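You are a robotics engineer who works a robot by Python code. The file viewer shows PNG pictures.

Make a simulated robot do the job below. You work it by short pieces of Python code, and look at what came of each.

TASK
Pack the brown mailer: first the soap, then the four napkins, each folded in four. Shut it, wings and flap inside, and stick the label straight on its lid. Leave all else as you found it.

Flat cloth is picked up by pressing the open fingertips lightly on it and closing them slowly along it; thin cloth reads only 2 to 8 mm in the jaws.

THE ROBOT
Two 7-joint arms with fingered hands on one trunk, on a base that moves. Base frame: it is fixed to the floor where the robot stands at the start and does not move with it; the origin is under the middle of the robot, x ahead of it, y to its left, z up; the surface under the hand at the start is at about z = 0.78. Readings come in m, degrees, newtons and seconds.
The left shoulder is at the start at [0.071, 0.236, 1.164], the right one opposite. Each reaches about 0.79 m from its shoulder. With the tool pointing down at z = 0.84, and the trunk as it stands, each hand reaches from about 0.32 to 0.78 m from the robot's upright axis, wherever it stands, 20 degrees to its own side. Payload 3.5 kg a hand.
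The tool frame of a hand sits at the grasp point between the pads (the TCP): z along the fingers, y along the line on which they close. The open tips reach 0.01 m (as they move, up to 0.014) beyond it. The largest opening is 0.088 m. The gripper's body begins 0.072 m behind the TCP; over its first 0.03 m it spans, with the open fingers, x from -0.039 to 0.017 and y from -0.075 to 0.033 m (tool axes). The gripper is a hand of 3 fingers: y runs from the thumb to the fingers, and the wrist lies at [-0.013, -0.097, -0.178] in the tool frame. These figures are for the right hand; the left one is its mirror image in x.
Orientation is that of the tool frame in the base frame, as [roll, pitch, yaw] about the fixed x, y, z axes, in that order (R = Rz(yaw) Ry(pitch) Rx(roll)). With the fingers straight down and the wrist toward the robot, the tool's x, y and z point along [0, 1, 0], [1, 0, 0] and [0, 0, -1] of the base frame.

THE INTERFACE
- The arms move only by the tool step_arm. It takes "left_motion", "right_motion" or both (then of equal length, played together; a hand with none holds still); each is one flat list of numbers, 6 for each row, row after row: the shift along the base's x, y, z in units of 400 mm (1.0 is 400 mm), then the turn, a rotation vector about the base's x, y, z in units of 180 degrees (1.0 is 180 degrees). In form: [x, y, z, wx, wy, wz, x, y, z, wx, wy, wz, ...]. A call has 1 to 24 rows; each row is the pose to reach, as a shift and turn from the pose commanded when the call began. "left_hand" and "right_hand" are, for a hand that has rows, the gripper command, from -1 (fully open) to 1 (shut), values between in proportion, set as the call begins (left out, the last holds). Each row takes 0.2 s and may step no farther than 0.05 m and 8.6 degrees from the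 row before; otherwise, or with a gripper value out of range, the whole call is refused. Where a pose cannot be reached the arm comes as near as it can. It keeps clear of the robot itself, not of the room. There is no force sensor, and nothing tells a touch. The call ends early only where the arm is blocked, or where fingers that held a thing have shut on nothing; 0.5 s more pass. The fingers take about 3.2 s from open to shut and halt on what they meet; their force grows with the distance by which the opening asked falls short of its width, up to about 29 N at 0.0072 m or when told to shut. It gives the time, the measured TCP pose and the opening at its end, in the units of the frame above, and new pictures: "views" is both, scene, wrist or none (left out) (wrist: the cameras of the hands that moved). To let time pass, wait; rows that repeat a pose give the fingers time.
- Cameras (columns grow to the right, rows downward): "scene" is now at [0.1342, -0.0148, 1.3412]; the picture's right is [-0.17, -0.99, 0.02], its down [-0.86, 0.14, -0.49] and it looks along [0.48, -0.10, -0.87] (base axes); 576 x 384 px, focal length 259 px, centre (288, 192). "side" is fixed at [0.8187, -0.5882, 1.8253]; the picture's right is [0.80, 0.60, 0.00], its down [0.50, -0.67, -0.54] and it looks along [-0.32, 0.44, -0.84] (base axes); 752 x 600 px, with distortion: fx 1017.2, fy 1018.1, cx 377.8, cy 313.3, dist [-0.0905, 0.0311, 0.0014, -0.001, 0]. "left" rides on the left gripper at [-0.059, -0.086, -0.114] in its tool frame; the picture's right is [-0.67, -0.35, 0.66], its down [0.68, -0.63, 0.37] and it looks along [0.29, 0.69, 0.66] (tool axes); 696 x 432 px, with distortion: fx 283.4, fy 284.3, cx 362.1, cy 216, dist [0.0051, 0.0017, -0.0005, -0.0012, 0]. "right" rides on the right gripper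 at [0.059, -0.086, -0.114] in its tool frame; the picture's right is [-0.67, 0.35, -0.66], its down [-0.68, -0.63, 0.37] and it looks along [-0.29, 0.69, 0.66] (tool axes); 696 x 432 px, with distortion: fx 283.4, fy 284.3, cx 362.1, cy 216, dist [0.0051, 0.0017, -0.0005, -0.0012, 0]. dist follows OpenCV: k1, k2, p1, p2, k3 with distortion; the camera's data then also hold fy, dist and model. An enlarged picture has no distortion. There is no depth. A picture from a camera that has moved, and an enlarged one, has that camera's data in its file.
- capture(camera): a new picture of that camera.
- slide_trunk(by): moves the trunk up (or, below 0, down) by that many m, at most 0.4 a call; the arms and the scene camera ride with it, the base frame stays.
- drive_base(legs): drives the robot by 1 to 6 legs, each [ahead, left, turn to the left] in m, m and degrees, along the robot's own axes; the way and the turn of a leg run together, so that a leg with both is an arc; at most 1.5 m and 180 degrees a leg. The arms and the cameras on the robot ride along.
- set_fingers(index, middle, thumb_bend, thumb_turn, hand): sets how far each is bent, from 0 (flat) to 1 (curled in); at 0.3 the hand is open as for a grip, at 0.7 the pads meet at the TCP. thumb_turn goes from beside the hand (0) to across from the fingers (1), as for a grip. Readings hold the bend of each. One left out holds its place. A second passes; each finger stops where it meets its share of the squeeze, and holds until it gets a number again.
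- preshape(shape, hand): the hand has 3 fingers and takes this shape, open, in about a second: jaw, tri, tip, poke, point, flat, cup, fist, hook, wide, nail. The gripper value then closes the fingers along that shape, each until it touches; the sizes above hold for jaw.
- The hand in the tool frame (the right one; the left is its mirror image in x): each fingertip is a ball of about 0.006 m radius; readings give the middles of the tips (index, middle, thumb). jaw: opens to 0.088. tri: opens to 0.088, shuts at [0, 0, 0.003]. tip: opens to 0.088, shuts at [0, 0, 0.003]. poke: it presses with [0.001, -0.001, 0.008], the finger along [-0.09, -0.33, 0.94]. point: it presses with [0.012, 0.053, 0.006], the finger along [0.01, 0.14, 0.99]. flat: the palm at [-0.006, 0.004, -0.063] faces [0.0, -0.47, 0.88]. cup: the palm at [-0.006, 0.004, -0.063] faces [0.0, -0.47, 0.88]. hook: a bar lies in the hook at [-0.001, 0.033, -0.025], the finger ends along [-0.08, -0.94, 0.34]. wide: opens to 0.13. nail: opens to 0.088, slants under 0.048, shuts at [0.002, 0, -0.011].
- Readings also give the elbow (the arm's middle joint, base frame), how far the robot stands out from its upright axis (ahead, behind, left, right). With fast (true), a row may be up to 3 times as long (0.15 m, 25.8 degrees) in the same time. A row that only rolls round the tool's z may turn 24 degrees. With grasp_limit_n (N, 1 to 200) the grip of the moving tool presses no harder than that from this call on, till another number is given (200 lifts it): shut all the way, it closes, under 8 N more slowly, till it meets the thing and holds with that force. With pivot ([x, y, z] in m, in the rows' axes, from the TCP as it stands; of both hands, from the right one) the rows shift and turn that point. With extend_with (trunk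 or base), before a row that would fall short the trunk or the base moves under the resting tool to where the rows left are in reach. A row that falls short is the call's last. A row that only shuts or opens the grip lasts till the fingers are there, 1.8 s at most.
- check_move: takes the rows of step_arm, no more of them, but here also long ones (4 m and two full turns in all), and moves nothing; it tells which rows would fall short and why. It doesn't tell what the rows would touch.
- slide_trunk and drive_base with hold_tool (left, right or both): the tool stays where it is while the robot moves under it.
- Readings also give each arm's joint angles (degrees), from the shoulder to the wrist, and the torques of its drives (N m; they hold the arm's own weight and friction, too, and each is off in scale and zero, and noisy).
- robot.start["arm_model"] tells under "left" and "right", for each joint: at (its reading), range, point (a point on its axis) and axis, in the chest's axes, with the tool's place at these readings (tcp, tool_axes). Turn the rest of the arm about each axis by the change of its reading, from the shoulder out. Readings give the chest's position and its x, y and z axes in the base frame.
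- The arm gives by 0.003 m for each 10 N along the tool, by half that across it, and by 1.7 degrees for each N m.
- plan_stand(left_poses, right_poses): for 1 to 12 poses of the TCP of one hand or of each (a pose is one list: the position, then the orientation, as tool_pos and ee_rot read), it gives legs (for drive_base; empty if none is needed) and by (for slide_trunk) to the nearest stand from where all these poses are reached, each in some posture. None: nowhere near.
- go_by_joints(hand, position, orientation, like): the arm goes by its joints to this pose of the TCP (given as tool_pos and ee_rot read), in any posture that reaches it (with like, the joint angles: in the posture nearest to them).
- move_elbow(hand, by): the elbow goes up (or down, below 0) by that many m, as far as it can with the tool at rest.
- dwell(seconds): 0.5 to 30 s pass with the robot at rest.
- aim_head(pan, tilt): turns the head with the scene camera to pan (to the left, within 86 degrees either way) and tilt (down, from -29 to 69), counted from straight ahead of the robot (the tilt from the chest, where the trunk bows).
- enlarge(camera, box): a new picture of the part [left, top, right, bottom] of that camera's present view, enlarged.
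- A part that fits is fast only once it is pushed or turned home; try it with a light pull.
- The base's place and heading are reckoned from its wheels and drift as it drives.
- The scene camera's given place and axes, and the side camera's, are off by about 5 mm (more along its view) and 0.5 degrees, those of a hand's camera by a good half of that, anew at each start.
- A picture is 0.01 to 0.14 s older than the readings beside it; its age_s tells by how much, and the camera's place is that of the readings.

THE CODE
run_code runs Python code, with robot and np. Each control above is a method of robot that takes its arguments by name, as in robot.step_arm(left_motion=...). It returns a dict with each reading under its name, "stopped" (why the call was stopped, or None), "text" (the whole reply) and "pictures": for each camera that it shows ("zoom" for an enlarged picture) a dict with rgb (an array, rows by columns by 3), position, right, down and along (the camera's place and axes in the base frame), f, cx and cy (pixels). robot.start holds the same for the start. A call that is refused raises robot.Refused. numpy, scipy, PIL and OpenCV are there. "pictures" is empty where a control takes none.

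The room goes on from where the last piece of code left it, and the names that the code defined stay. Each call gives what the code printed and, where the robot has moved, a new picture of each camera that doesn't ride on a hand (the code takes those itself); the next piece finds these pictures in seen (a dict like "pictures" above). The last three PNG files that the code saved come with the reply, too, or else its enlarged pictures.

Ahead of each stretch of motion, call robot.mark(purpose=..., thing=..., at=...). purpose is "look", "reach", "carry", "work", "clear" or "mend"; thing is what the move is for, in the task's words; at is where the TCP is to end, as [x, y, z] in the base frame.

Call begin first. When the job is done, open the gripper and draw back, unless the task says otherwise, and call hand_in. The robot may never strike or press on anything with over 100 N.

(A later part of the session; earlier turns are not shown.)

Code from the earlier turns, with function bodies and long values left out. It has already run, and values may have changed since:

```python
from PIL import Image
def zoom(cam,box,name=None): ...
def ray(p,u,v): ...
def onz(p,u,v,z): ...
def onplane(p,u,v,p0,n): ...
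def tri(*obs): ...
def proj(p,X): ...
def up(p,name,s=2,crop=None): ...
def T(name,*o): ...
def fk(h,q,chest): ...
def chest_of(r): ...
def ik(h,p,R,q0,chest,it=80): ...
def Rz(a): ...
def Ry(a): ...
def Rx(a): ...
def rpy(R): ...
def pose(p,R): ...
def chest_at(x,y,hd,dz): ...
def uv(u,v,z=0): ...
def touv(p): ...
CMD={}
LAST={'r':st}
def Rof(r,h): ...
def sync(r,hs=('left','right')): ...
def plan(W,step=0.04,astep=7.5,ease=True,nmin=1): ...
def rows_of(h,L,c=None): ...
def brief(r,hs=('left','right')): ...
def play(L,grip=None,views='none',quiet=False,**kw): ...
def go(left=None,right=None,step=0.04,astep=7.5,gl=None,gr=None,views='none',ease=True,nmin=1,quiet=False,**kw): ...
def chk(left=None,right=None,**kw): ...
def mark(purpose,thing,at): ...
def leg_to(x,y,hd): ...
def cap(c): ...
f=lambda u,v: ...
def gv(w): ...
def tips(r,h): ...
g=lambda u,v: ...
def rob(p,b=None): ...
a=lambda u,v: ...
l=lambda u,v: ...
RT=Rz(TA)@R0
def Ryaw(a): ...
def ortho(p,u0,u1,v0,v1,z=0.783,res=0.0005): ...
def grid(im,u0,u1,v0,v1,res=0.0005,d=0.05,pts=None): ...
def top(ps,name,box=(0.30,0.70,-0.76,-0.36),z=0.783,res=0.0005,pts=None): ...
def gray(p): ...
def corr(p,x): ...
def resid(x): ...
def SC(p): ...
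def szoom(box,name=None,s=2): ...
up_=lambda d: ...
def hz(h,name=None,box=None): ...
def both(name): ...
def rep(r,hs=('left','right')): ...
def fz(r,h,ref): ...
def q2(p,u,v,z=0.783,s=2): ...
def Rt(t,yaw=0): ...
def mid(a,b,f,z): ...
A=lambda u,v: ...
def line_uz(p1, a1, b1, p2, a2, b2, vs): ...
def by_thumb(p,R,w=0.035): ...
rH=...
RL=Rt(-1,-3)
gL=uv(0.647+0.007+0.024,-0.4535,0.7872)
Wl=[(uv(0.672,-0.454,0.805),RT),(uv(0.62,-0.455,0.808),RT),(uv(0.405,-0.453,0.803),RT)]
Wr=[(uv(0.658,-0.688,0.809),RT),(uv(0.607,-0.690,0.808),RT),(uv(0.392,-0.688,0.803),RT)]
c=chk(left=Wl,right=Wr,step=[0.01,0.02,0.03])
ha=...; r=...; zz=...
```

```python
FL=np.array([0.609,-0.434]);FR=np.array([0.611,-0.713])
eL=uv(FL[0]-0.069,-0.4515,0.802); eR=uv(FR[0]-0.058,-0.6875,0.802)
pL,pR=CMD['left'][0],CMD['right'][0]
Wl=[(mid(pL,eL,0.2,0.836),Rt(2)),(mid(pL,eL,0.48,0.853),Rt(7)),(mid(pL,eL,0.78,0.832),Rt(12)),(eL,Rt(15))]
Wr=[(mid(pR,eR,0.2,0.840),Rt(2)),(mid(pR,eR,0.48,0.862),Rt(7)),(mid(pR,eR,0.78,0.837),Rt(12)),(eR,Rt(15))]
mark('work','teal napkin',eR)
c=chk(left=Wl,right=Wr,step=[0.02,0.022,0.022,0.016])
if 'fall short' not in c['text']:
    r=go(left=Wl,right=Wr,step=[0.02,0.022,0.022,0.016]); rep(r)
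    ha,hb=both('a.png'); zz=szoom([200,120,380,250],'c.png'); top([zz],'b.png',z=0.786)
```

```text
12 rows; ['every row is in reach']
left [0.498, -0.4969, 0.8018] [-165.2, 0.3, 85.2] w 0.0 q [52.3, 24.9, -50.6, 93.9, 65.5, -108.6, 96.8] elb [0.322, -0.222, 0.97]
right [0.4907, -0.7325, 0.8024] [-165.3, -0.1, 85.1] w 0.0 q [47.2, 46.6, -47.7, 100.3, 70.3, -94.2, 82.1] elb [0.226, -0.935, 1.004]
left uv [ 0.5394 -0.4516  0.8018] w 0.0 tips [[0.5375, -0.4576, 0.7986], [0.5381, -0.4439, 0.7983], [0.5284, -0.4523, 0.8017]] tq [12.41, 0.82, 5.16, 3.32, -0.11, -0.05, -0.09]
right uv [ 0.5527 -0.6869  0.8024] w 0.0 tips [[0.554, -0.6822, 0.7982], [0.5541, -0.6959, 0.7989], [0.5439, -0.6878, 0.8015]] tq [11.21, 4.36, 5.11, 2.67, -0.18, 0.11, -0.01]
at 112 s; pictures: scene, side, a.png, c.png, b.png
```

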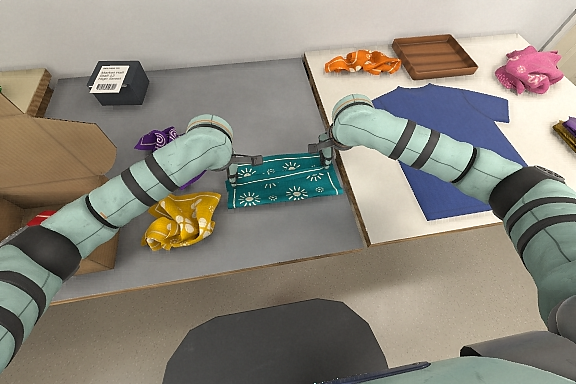

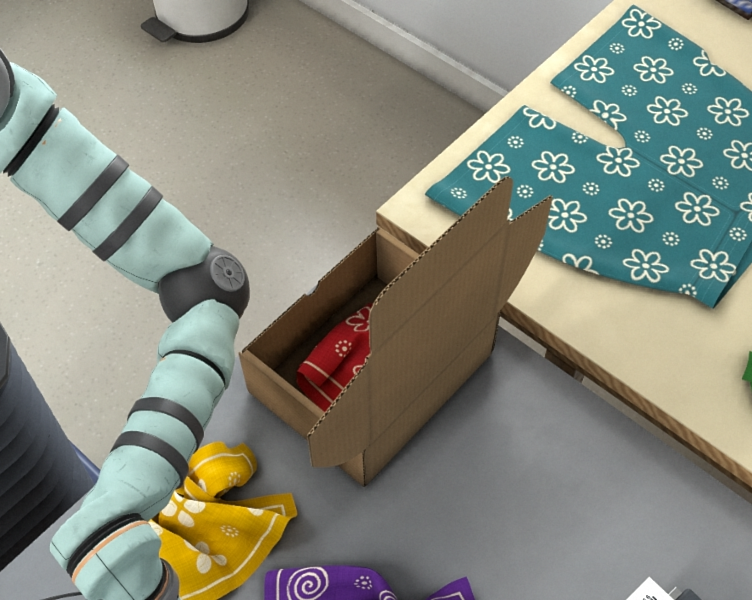

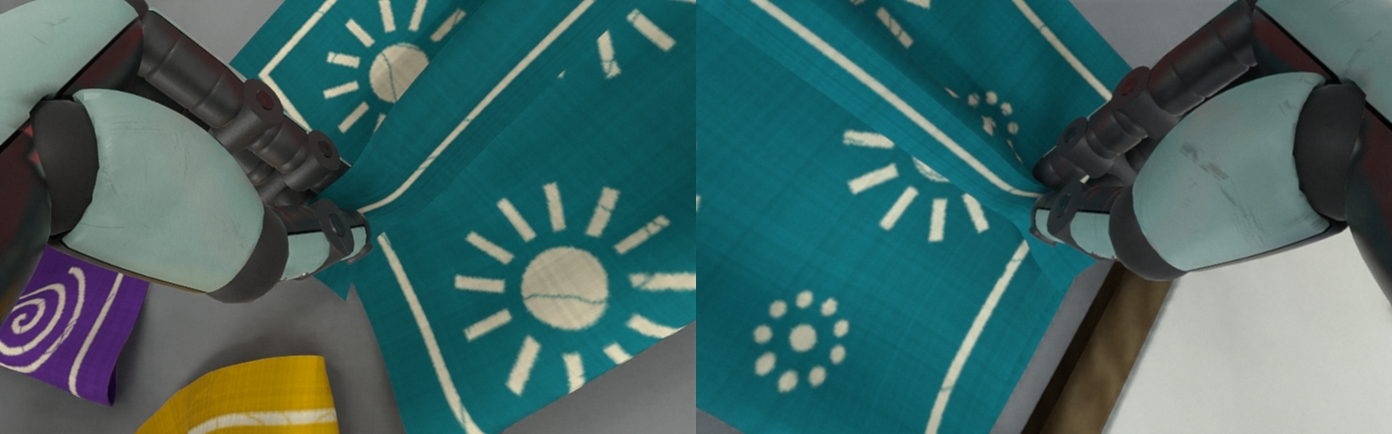

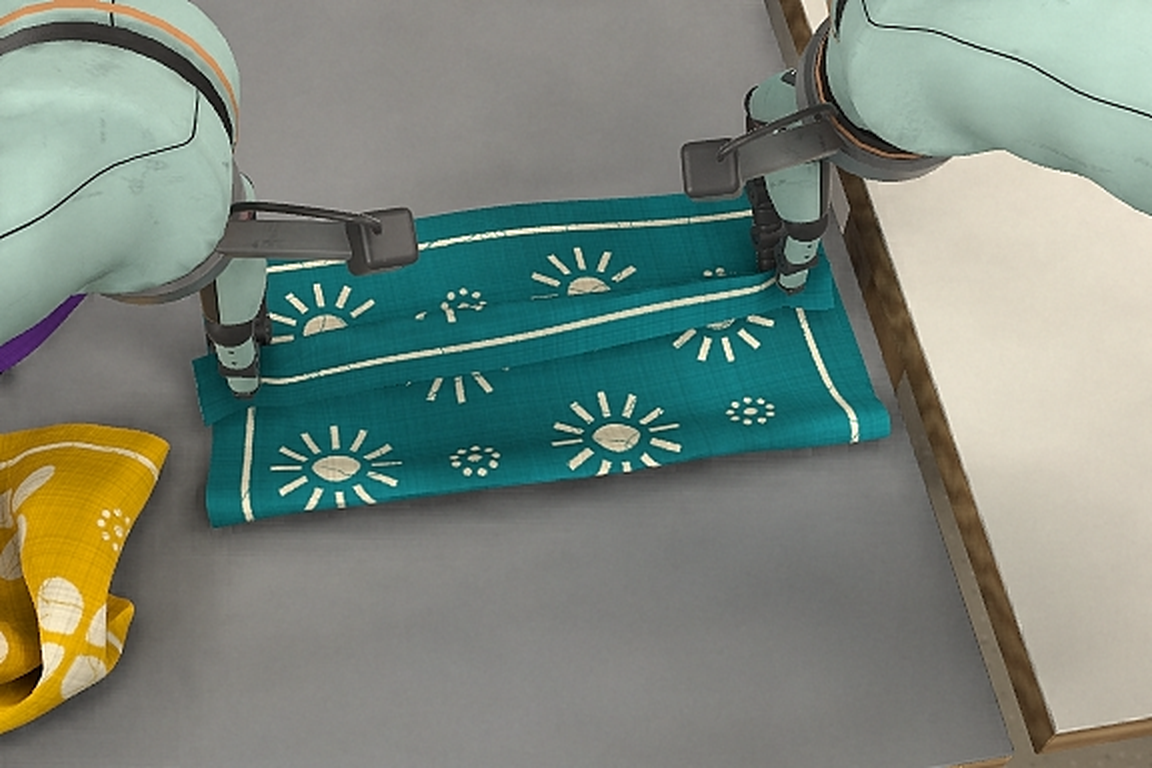

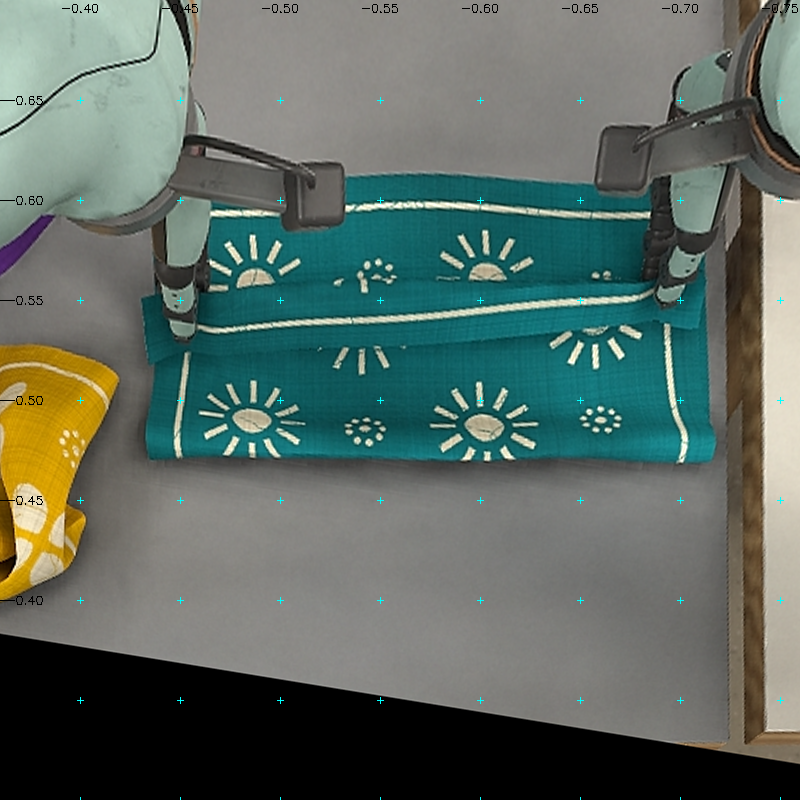

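```python
rep(LAST['r']); print(LAST['r']['time_s'])
A=lambda u,v:(zz,u/2,v/2)
for n,o in dict(sunL=(A(336,467),(ha,564,288)),dotR=(A(750,411),(hb,803-696,338))).items():
    x,e=tri(*o); print(n,touv(x),e)
print('far',q2(zz,420,218),q2(zz,680,195), touv(onz(ha,231,65,0.783)))
print('s sunL',0.771-0.660,'s dotR',0.766-0.654)
```

```text
left uv [ 0.5394 -0.4516  0.8018] w 0.0 tips [[0.5375, -0.4576, 0.7986], [0.5381, -0.4439, 0.7983], [0.5284, -0.4523, 0.8017]] tq [12.41, 0.82, 5.16, 3.32, -0.11, -0.05, -0.09]
right uv [ 0.5527 -0.6869  0.8024] w 0.0 tips [[0.554, -0.6822, 0.7982], [0.5541, -0.6959, 0.7989], [0.5439, -0.6878, 0.8015]] tq [11.21, 4.36, 5.11, 2.67, -0.18, 0.11, -0.01]
111.9
sunL [ 0.4856 -0.4852  0.7946] [0.0011, 0.0011]
dotR [ 0.488  -0.6592  0.7894] [0.0001, 0.0001]
far [ 0.6137 -0.5356  0.783 ] [ 0.6092 -0.6555  0.783 ] [ 0.6108 -0.438   0.783 ]
s sunL 0.11099999999999999 s dotR 0.11199999999999999
at 112 s; pictures: none, as the robot has not moved
```

```python
def release_and_stroke(eL,eR,endL,endR,backL=0.031,backR=0.031,zs=0.794):
    a,b=touv(eL),touv(eR)
    go(left=[(eL+uv(0.010,0,0.007),Rt(15))],right=[(eR+uv(0.010,0,0.007),Rt(15))],gl=gv(0.035),gr=gv(0.035),nmin=6,ease=False,quiet=True)
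    Rk=Rt(-8)
    def W(a,back,end): return [(by_thumb(uv(a[0]-back+0.002,a[1],0.807),Rt(4)),Rt(4)),(by_thumb(uv(a[0]-back,a[1],zs),Rk),Rk),(by_thumb(uv((a[0]-back+end)/2,a[1],zs),Rk),Rk),(by_thumb(uv(end,a[1],zs),Rk),Rk)]
    return go(left=W(a,backL,endL),right=W(b,backR,endR),step=[0.015,0.012,0.013,0.013])
eL=eL+uv(0.012,0,0); eR=eR+uv(0.010,0,0)
r=go(left=[(eL,Rt(15))],right=[(eR,Rt(15))],step=0.008,quiet=True)
r=release_and_stroke(eL,eR,0.622,0.622,backL=0.033); rep(r)
ha,hb=both('a.png'); zz=szoom([200,120,380,250],'c.png'); top([zz],'b.png',z=0.786)
```

```text
left [0.6032, -0.506, 0.7998] [171.9, 0.2, 85.2] w 0.0357 q [57.9, 24.9, -58.7, 81.2, 36.5, -80.6, 92.3] elb [0.339, -0.233, 0.989]
right [0.5829, -0.7404, 0.8001] [172.1, 0.1, 84.8] w 0.0362 q [47.5, 42.5, -49.5, 90.9, 39.2, -70.7, 78.7] elb [0.233, -0.918, 0.992]
left uv [ 0.645  -0.4515  0.7998] w 0.0357 tips [[0.6689, -0.4558, 0.8008], [0.6698, -0.4426, 0.8001], [0.62, -0.451, 0.7945]] tq [12.91, 2.0, 5.45, 2.83, -0.41, 0.15, -0.05]
right uv [ 0.6452 -0.6868  0.8001] w 0.0362 tips [[0.6691, -0.682, 0.8001], [0.6677, -0.6969, 0.8002], [0.6219, -0.6867, 0.7949]] tq [11.94, 4.85, 5.38, 3.32, -0.32, 0.13, 0.08]
at 118 s; pictures: scene, side, a.png, c.png, b.png
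```

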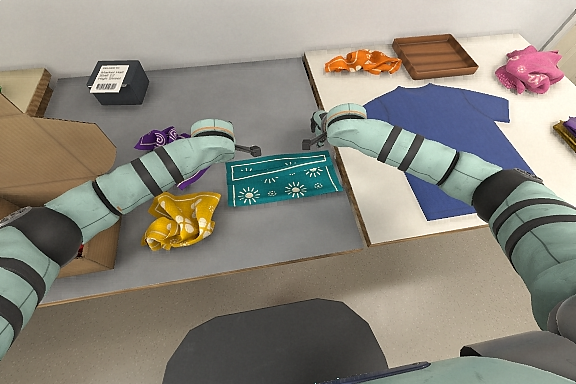

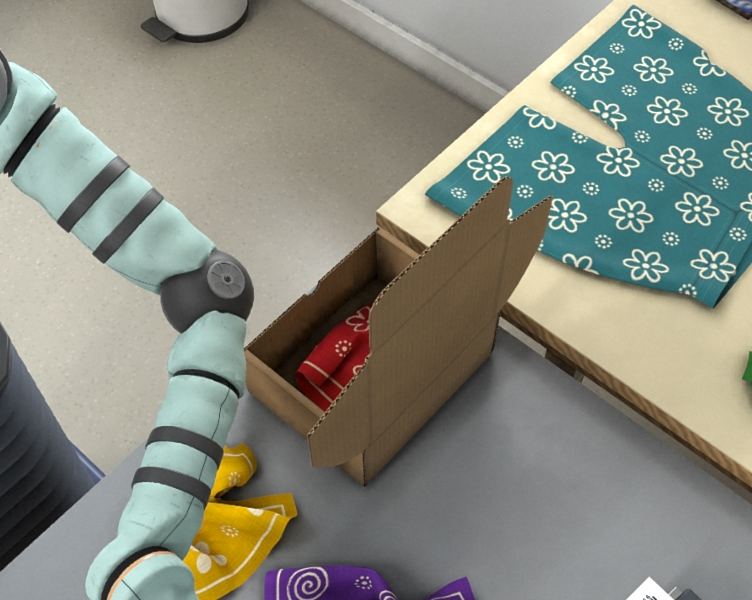

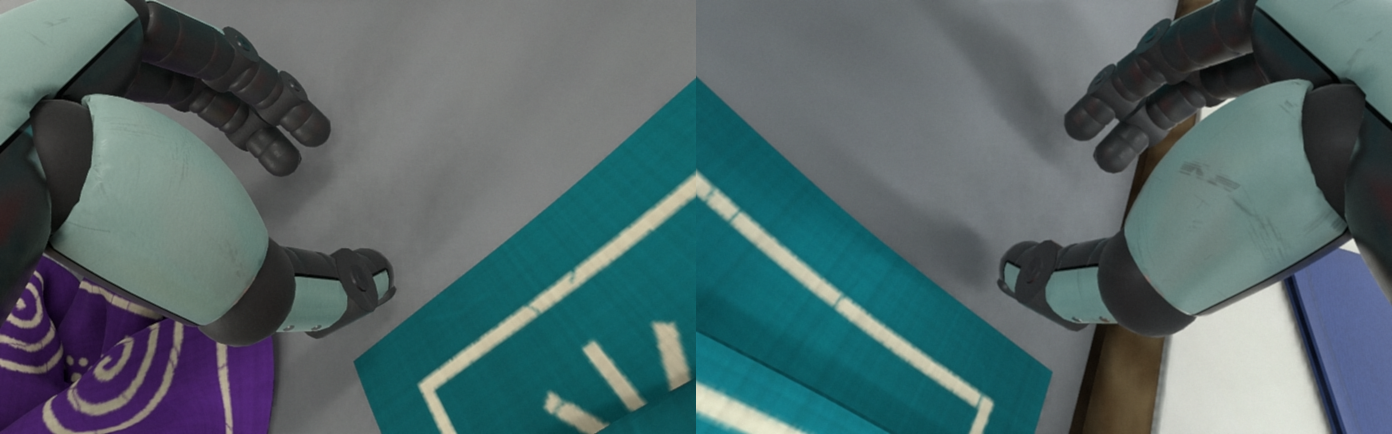

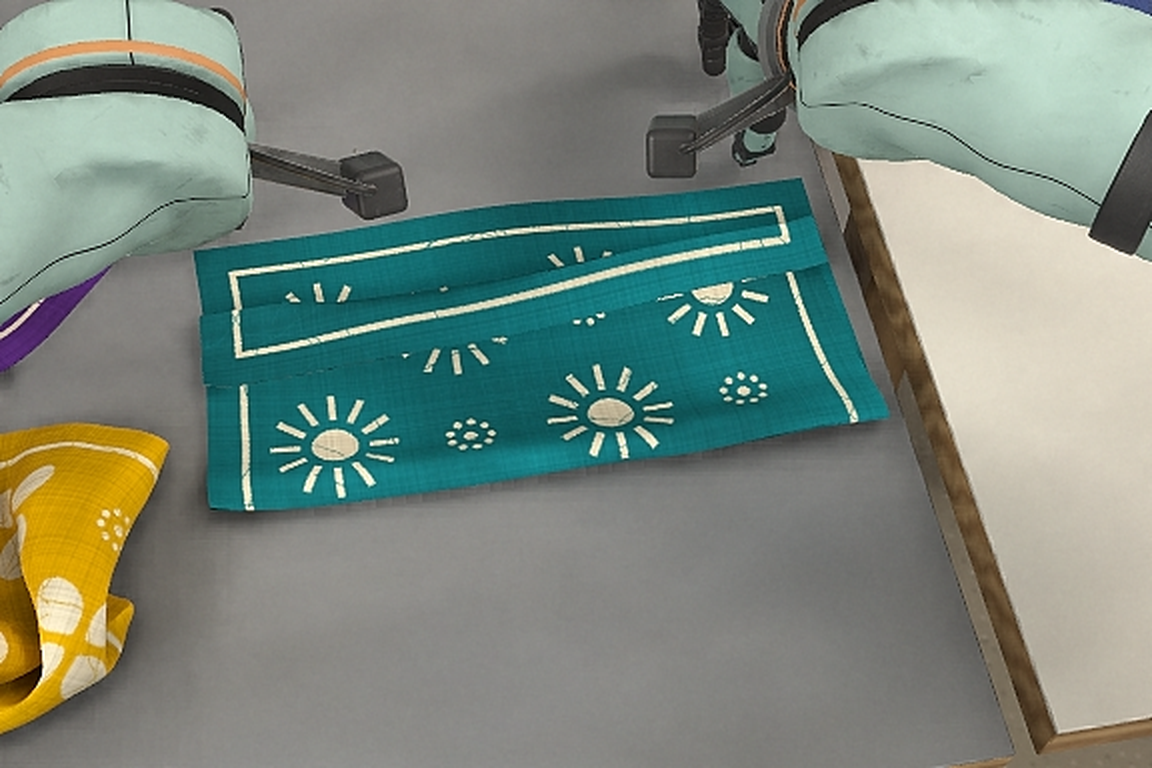

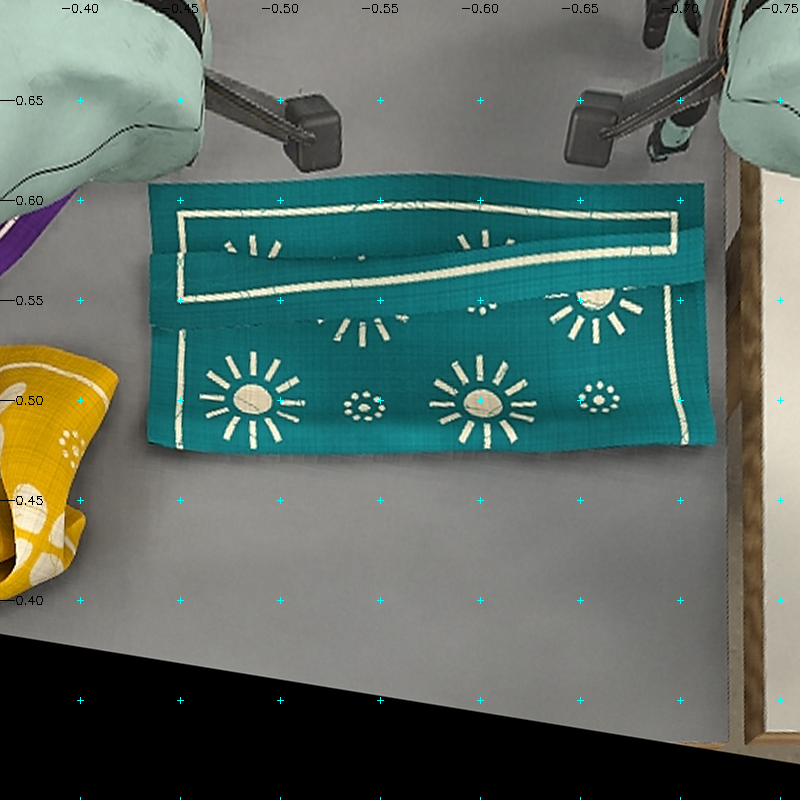

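```python
def pin_spread(sL,sR,wL,wR,w0=0.012,z=0.7888,RL=None,RR=None):
    RL=Rt(-0.5) if RL is None else RL; RR=RT if RR is None else RR
    a=uv(sL[0],sL[1],z); b=uv(sR[0],sR[1],z)
    Wl=[(mid(CMD['left'][0],a,0.4,0.822),RL),(a+up_(0.018),RL),(a,RL)]
    Wr=[(mid(CMD['right'][0],b,0.4,0.822),RR),(b+up_(0.018),RR),(b,RR)]
    r=go(left=Wl,right=Wr,step=[0.02,0.02,0.008],gl=gv(w0),gr=gv(w0),quiet=True); rep(r)
    n=int(np.ceil((max(wL,wR)-w0)/0.0275/0.2))
    L={'left':[(a+uv(min(0.00275*(k+1),(wL-w0)/2),0,0),RL) for k in range(n)],'right':[(b+uv(min(0.00275*(k+1),(wR-w0)/2),0,0),RR) for k in range(n)]}
    return play(L,{'left':gv(wL),'right':gv(wR)},quiet=True)
mark('mend','teal napkin',uv(0.577,-0.688,0.79))
r=pin_spread((0.531,-0.454),(0.551,-0.689),0.076,0.064); rep(r)
ha,hb=both('a.png'); zz=szoom([200,120,380,250],'c.png'); top([zz],'b.png',z=0.786)
```

```text
left uv [ 0.5303 -0.454   0.7906] w 0.0133 tips [[0.5414, -0.459, 0.7878], [0.5421, -0.4454, 0.7875], [0.5185, -0.4541, 0.7885]] tq [8.17, 0.62, 3.39, 2.3, 0.68, 0.17, -0.07]
right uv [ 0.5511 -0.6888  0.7911] w 0.0119 tips [[0.5617, -0.6838, 0.7878], [0.5632, -0.6983, 0.7884], [0.5393, -0.6891, 0.7891]] tq [8.44, 3.65, 3.4, 2.3, 0.3, 0.05, -0.02]
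left uv [ 0.5617 -0.4541  0.7903] w 0.058 tips [[0.5948, -0.4589, 0.7864], [0.5985, -0.4445, 0.7875], [0.5287, -0.4542, 0.7862]] tq [9.23, 2.22, 3.84, 1.7, 0.28, 0.05, 0.01]
right uv [ 0.5764 -0.6884  0.7901] w 0.0447 tips [[0.6043, -0.6838, 0.7859], [0.6046, -0.6974, 0.7869], [0.5475, -0.6888, 0.788]] tq [9.57, 4.15, 4.12, 2.41, -0.05, 0.06, 0.0]
at 123 s; pictures: scene, side, a.png, c.png, b.png
```

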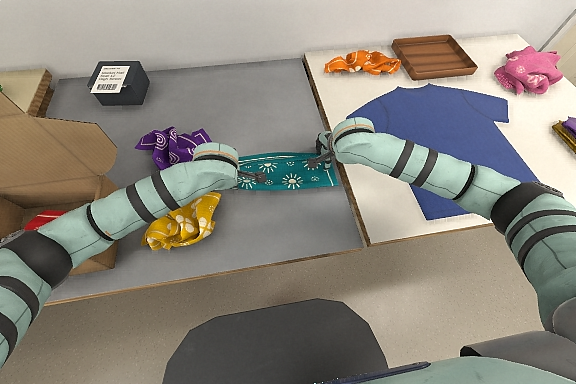

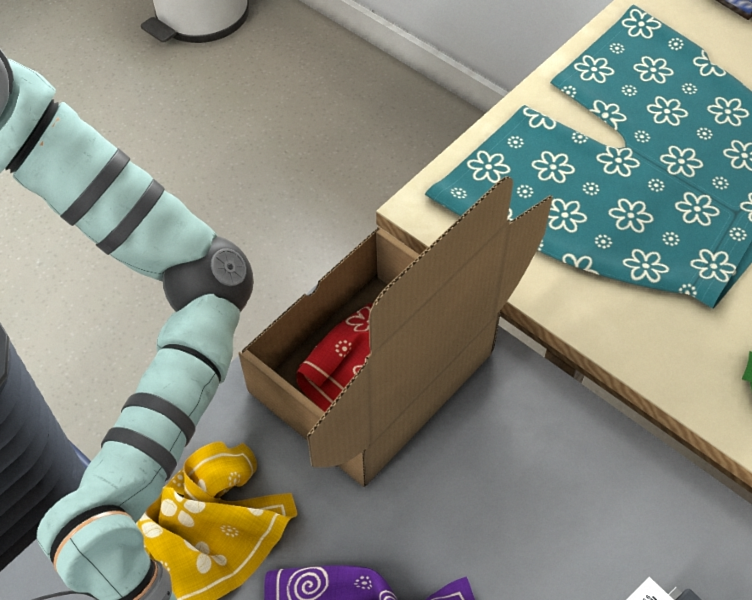

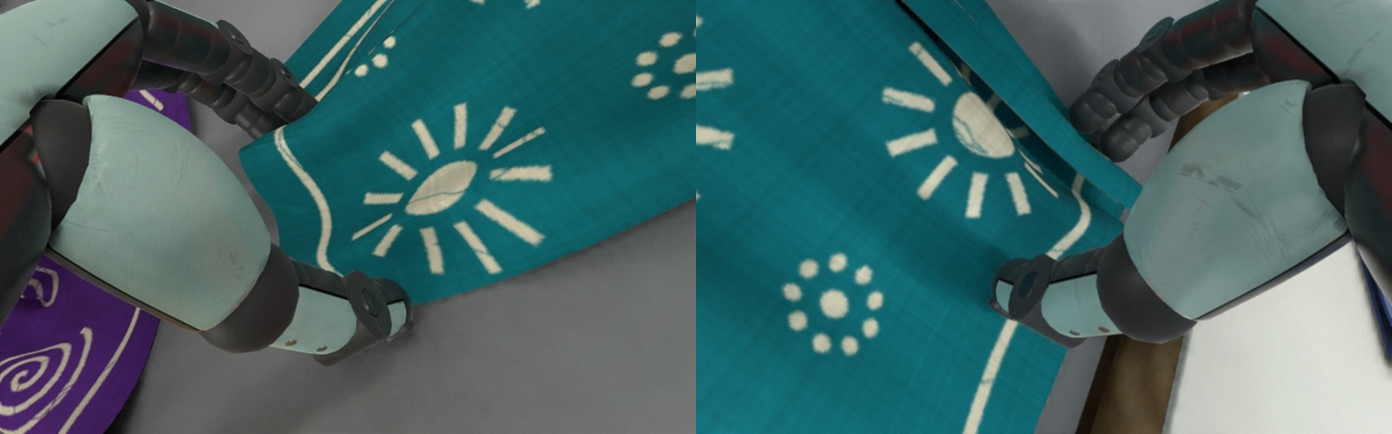

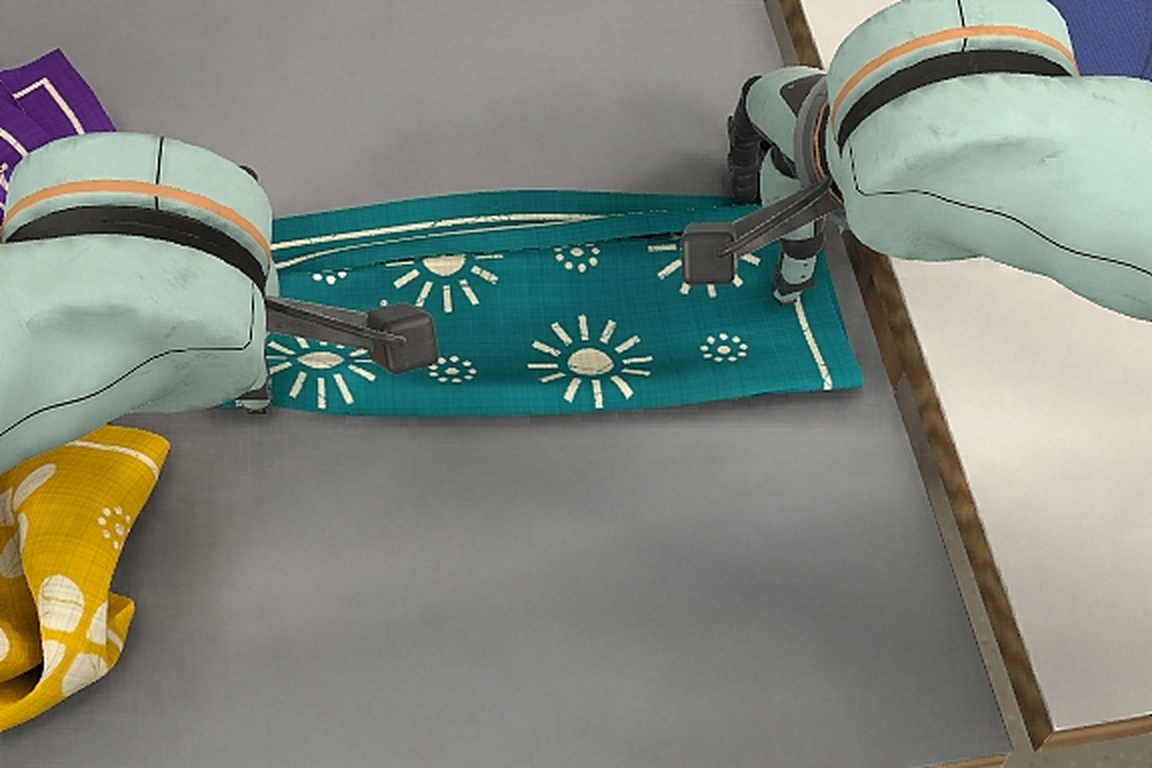

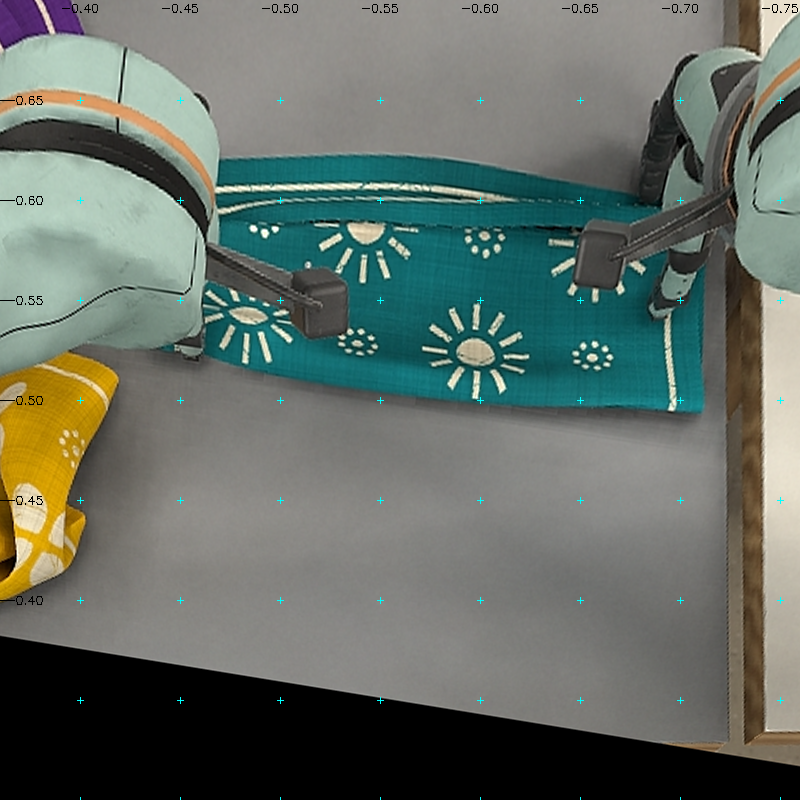

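```python
pL,pR=CMD['left'][0],CMD['right'][0]
mark('mend','teal napkin',pR+up_(0.06))
r=go(left=[(pL+up_(0.025),None),(pL+uv(0.035,0.02,0.07),Rt(5))],right=[(pR+up_(0.025),None),(pR+uv(0.035,-0.01,0.07),Rt(5))],step=[0.012,0.025]); rep(r)
zz=szoom([200,120,380,250],'c.png'); lc=cap('left'); rc=cap('right'); Image.fromarray(np.hstack([lc['rgb'],rc['rgb']])).save('a.png'); top([zz],'b.png',z=0.786)
```

```text
left [0.5578, -0.4848, 0.8587] [-175.0, 0.2, 85.0] w 0.0774 q [58.8, 29.5, -49.8, 93.7, 62.4, -103.5, 93.5] elb [0.345, -0.211, 1.006]
right [0.5491, -0.7494, 0.8592] [-175.1, -0.1, 84.8] w 0.065 q [52.8, 48.6, -45.7, 97.8, 66.5, -89.4, 78.8] elb [0.243, -0.938, 1.032]
left uv [ 0.5979 -0.4343  0.8587] w 0.0774 tips [[0.6414, -0.4394, 0.8512], [0.6417, -0.4255, 0.8519], [0.5534, -0.4345, 0.8599]] tq [13.17, 2.01, 5.64, 2.98, -0.32, 0.14, -0.02]
right uv [ 0.6123 -0.6987  0.8592] w 0.065 tips [[0.6497, -0.6941, 0.8523], [0.6506, -0.7085, 0.8531], [0.5732, -0.6985, 0.8598]] tq [12.84, 4.46, 5.57, 2.39, -0.24, 0.24, 0.03]
at 125 s; pictures: scene, side, c.png, a.png, b.png
```

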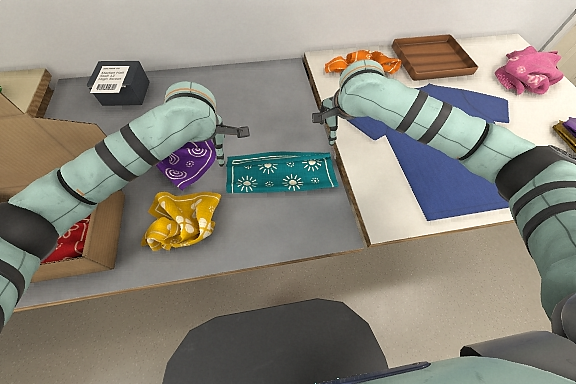

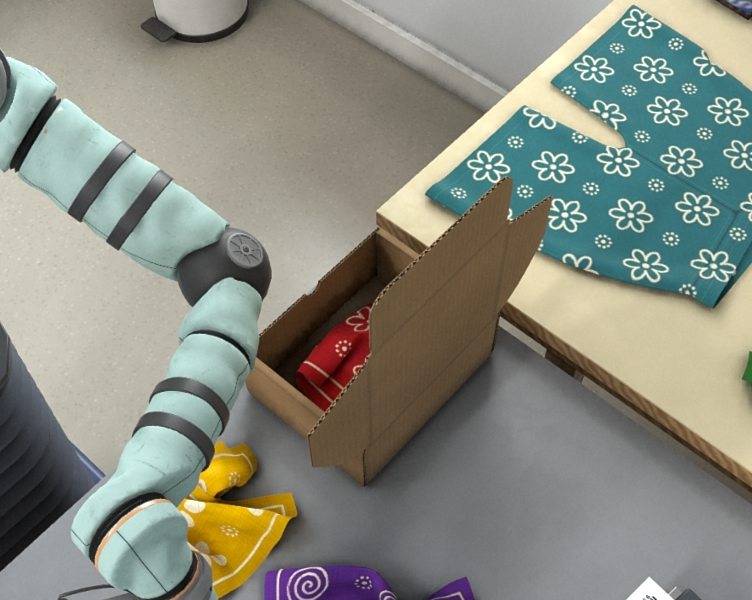

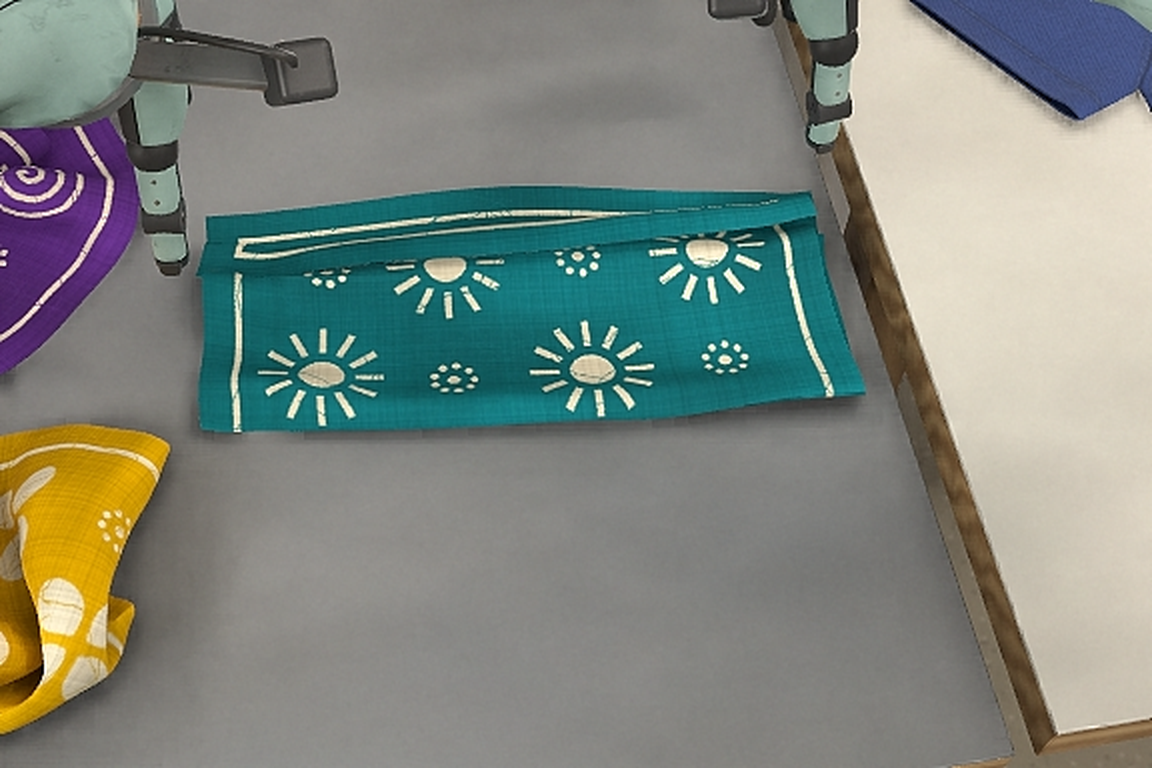

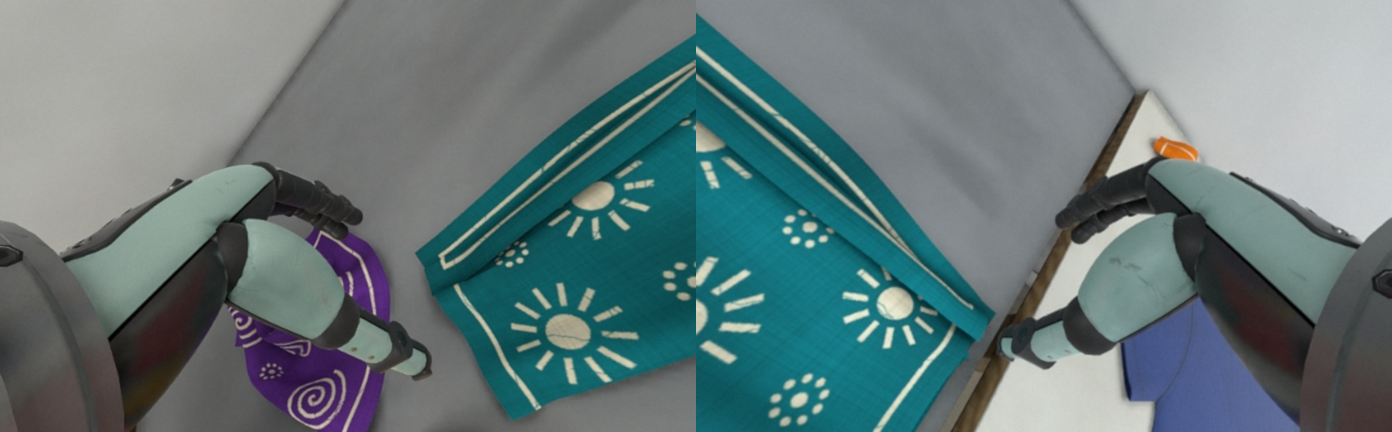

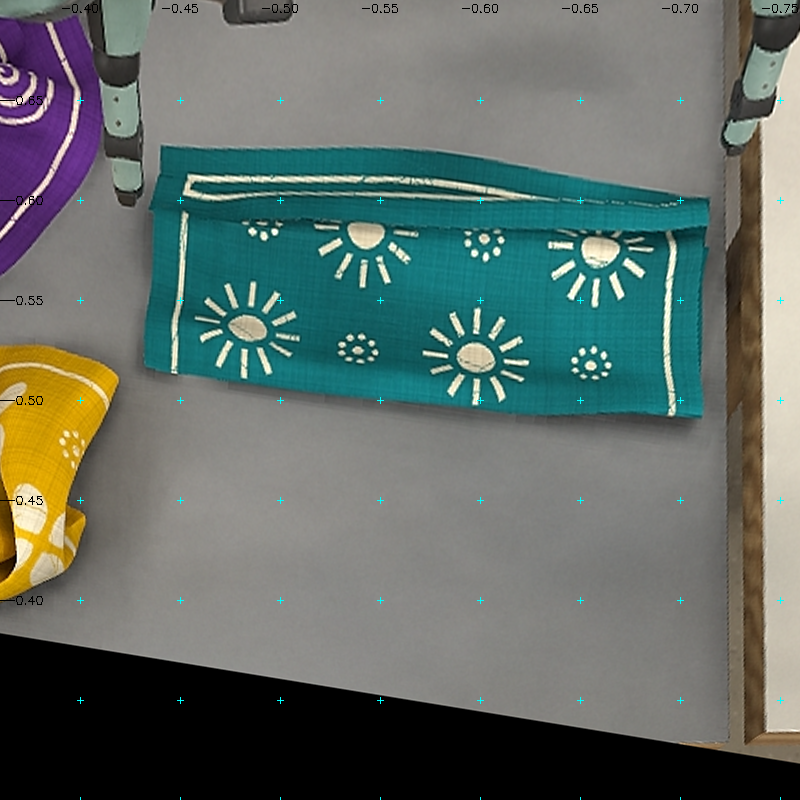

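```python
zl=zoom('left',[400,200,620,432]); zr=zoom('right',[120,230,340,432]); Image.fromarray(np.hstack([zl['rgb'],zr['rgb']])).save('a.png')
za=szoom([220,145,280,200]); zb_=szoom([290,140,350,195]); Image.fromarray(np.hstack([za['rgb'],zb_['rgb']])).resize((1728,576),Image.LANCZOS).save('b.png')
```

```text
at 125 s; pictures: a.png, b.png
```

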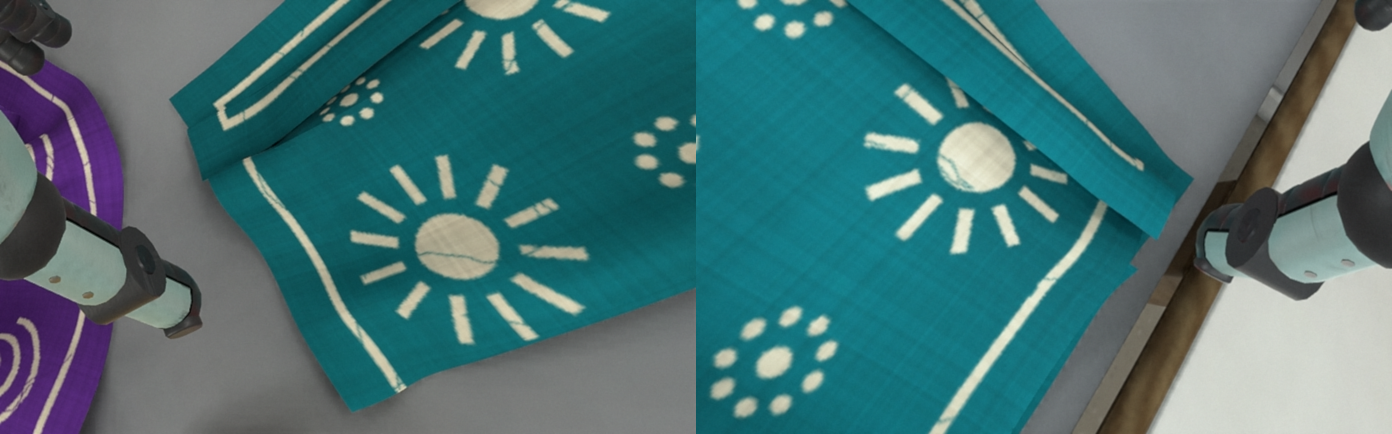

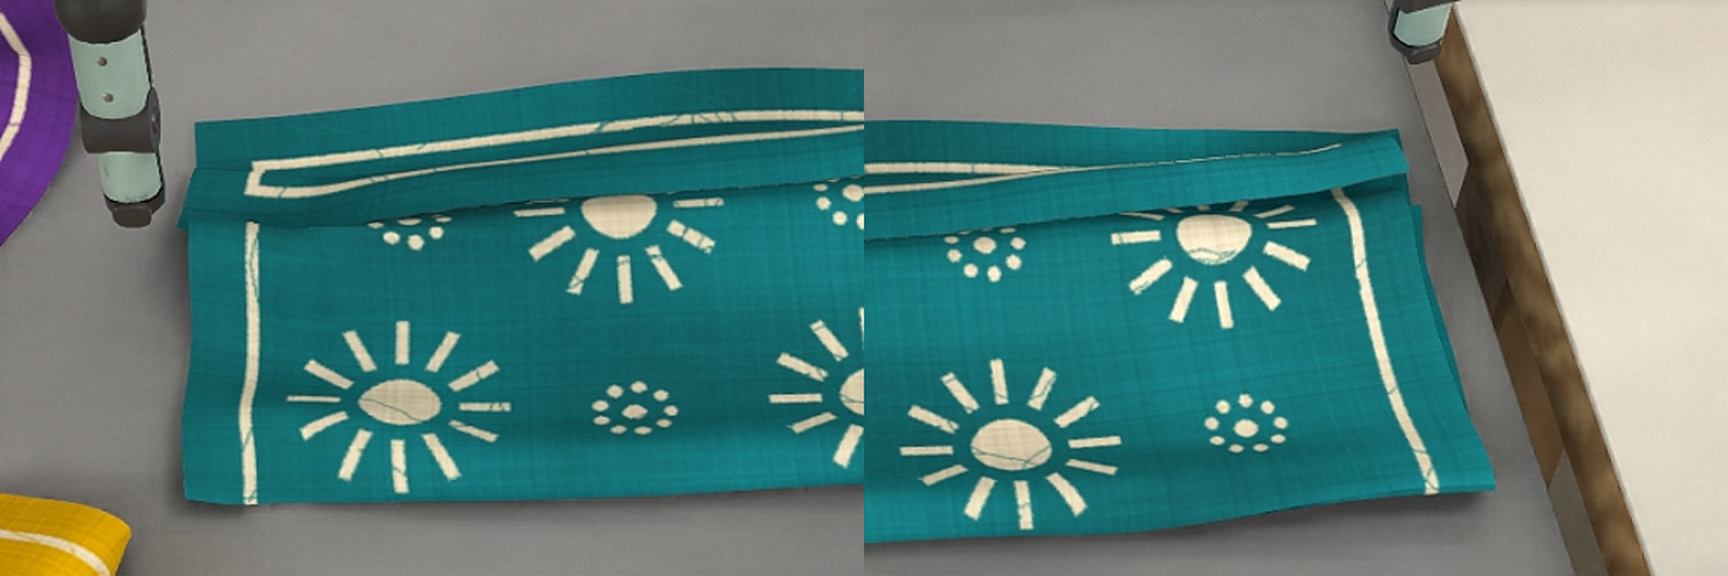

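```python
def TU(n,*o):
    x,e=tri(*o); print(n,touv(x),e); return touv(x)
TU('R free',(zr,461,237),(zb_,544/1.5,172/1.5)); TU('R crest',(zr,495,181),(zb_,533/1.5,130/1.5)); TU('R bottom corner',(zr,441,269),(zb_,557/1.5,206/1.5))
TU('R white corner',(zr,445,165),(zb_,477/1.5,145/1.5)); TU('R sun',(zr,280,157),(zb_,350/1.5,234/1.5))
TU('L free',(zl,203,180),(za,178/1.5,226/1.5)); TU('L crest',(zl,187,128),(za,191/1.5,168/1.5)); TU('L bottom corner',(zl,170,98),(za,196/1.5,122/1.5))
TU('L white corner',(zl,224,125),(za,252/1.5,190/1.5)); TU('L sun',(zl,457,246),(za,399/1.5,401/1.5))
print('edge L',line_uz(za,(330/1.5,227/1.5),(450/1.5,215/1.5),zl,(300,122),(400,48),[-0.47,-0.50]))
print('edge R',line_uz(zb_,(300/1.5,204/1.5),(480/1.5,181/1.5),zr,(280,103),(420,208),[-0.66,-0.69]))
```

```text
R free [ 0.5786 -0.7101  0.7974] [0.0001, 0.0001]
R crest [ 0.601  -0.7149  0.7854] [0.0001, 0.0001]
R bottom corner [ 0.5694 -0.7113  0.7949] [0.0002, 0.0002]
R white corner [ 0.5932 -0.6962  0.7922] [0.0007, 0.0007]
R sun [ 0.5687 -0.6573  0.7952] [0.0006, 0.0006]
L free [ 0.5891 -0.4349  0.7954] [0.0013, 0.0013]
L crest [ 0.6123 -0.4383  0.787 ] [0.0008, 0.0008]
L bottom corner [ 0.6268 -0.4401  0.7873] [0.0011, 0.0011]
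L white corner [ 0.6027 -0.4521  0.7883] [0.0017, 0.0017]
L sun [ 0.5335 -0.4832  0.7899] [0.0009, 0.0009]
edge L [array([ 0.5861, -0.47  ,  0.7904]), array([ 0.5847, -0.5   ,  0.7913])]
edge R [array([ 0.5788, -0.66  ,  0.7963]), array([ 0.5784, -0.69  ,  0.797 ])]
at 125 s; pictures: none, as the robot has not moved
```

```python
RL=Rt(-0.7,-5); RR=Rt(0,-5)
gL=uv(0.530,-0.457,0.7876); gR=uv(0.509,-0.688,0.7878)
mark('mend','teal napkin',gR)
r=go(left=[(gL+up_(0.035),RL),(gL,RL)],right=[(gR+up_(0.035),RR),(gR,RR)],step=[0.009,0.009],gl=gv(0.034),gr=gv(0.034),quiet=True); rep(r)
if max(r['left_width'],r['right_width'])<0.04:
    r=go(left=[(gL,RL)],right=[(gR,RR)],gl=1,gr=1,grasp_limit_n=7,quiet=True); rep(r)
ha,hb=both('a.png'); zz=szoom([200,120,380,250],'c.png')
```

```text
left uv [ 0.5299 -0.457   0.7901] w 0.0331 tips [[0.5518, -0.4642, 0.787], [0.5535, -0.4502, 0.7869], [0.507, -0.4549, 0.7868]] tq [7.97, 0.68, 2.94, 2.17, 0.37, 0.18, -0.06]
right uv [ 0.509  -0.6879  0.7903] w 0.0336 tips [[0.5331, -0.6844, 0.7867], [0.5311, -0.6996, 0.7873], [0.486, -0.6858, 0.7883]] tq [6.42, 4.05, 2.8, 2.12, 0.34, -0.11, -0.05]
left uv [ 0.529  -0.4574  0.7909] w 0.0 tips [[0.5314, -0.4629, 0.7883], [0.5314, -0.4489, 0.7876], [0.521, -0.4562, 0.7868]] tq [7.49, 2.96, 3.37, 1.06, 0.01, -0.29, -0.14]
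right uv [ 0.5085 -0.6877  0.7908] w 0.0 tips [[0.5111, -0.6815, 0.7865], [0.5104, -0.6971, 0.7876], [0.4995, -0.6864, 0.7876]] tq [6.69, 5.0, 2.85, 1.71, 0.18, -0.13, -0.03]
at 131 s; pictures: scene, side, a.png, c.png
```

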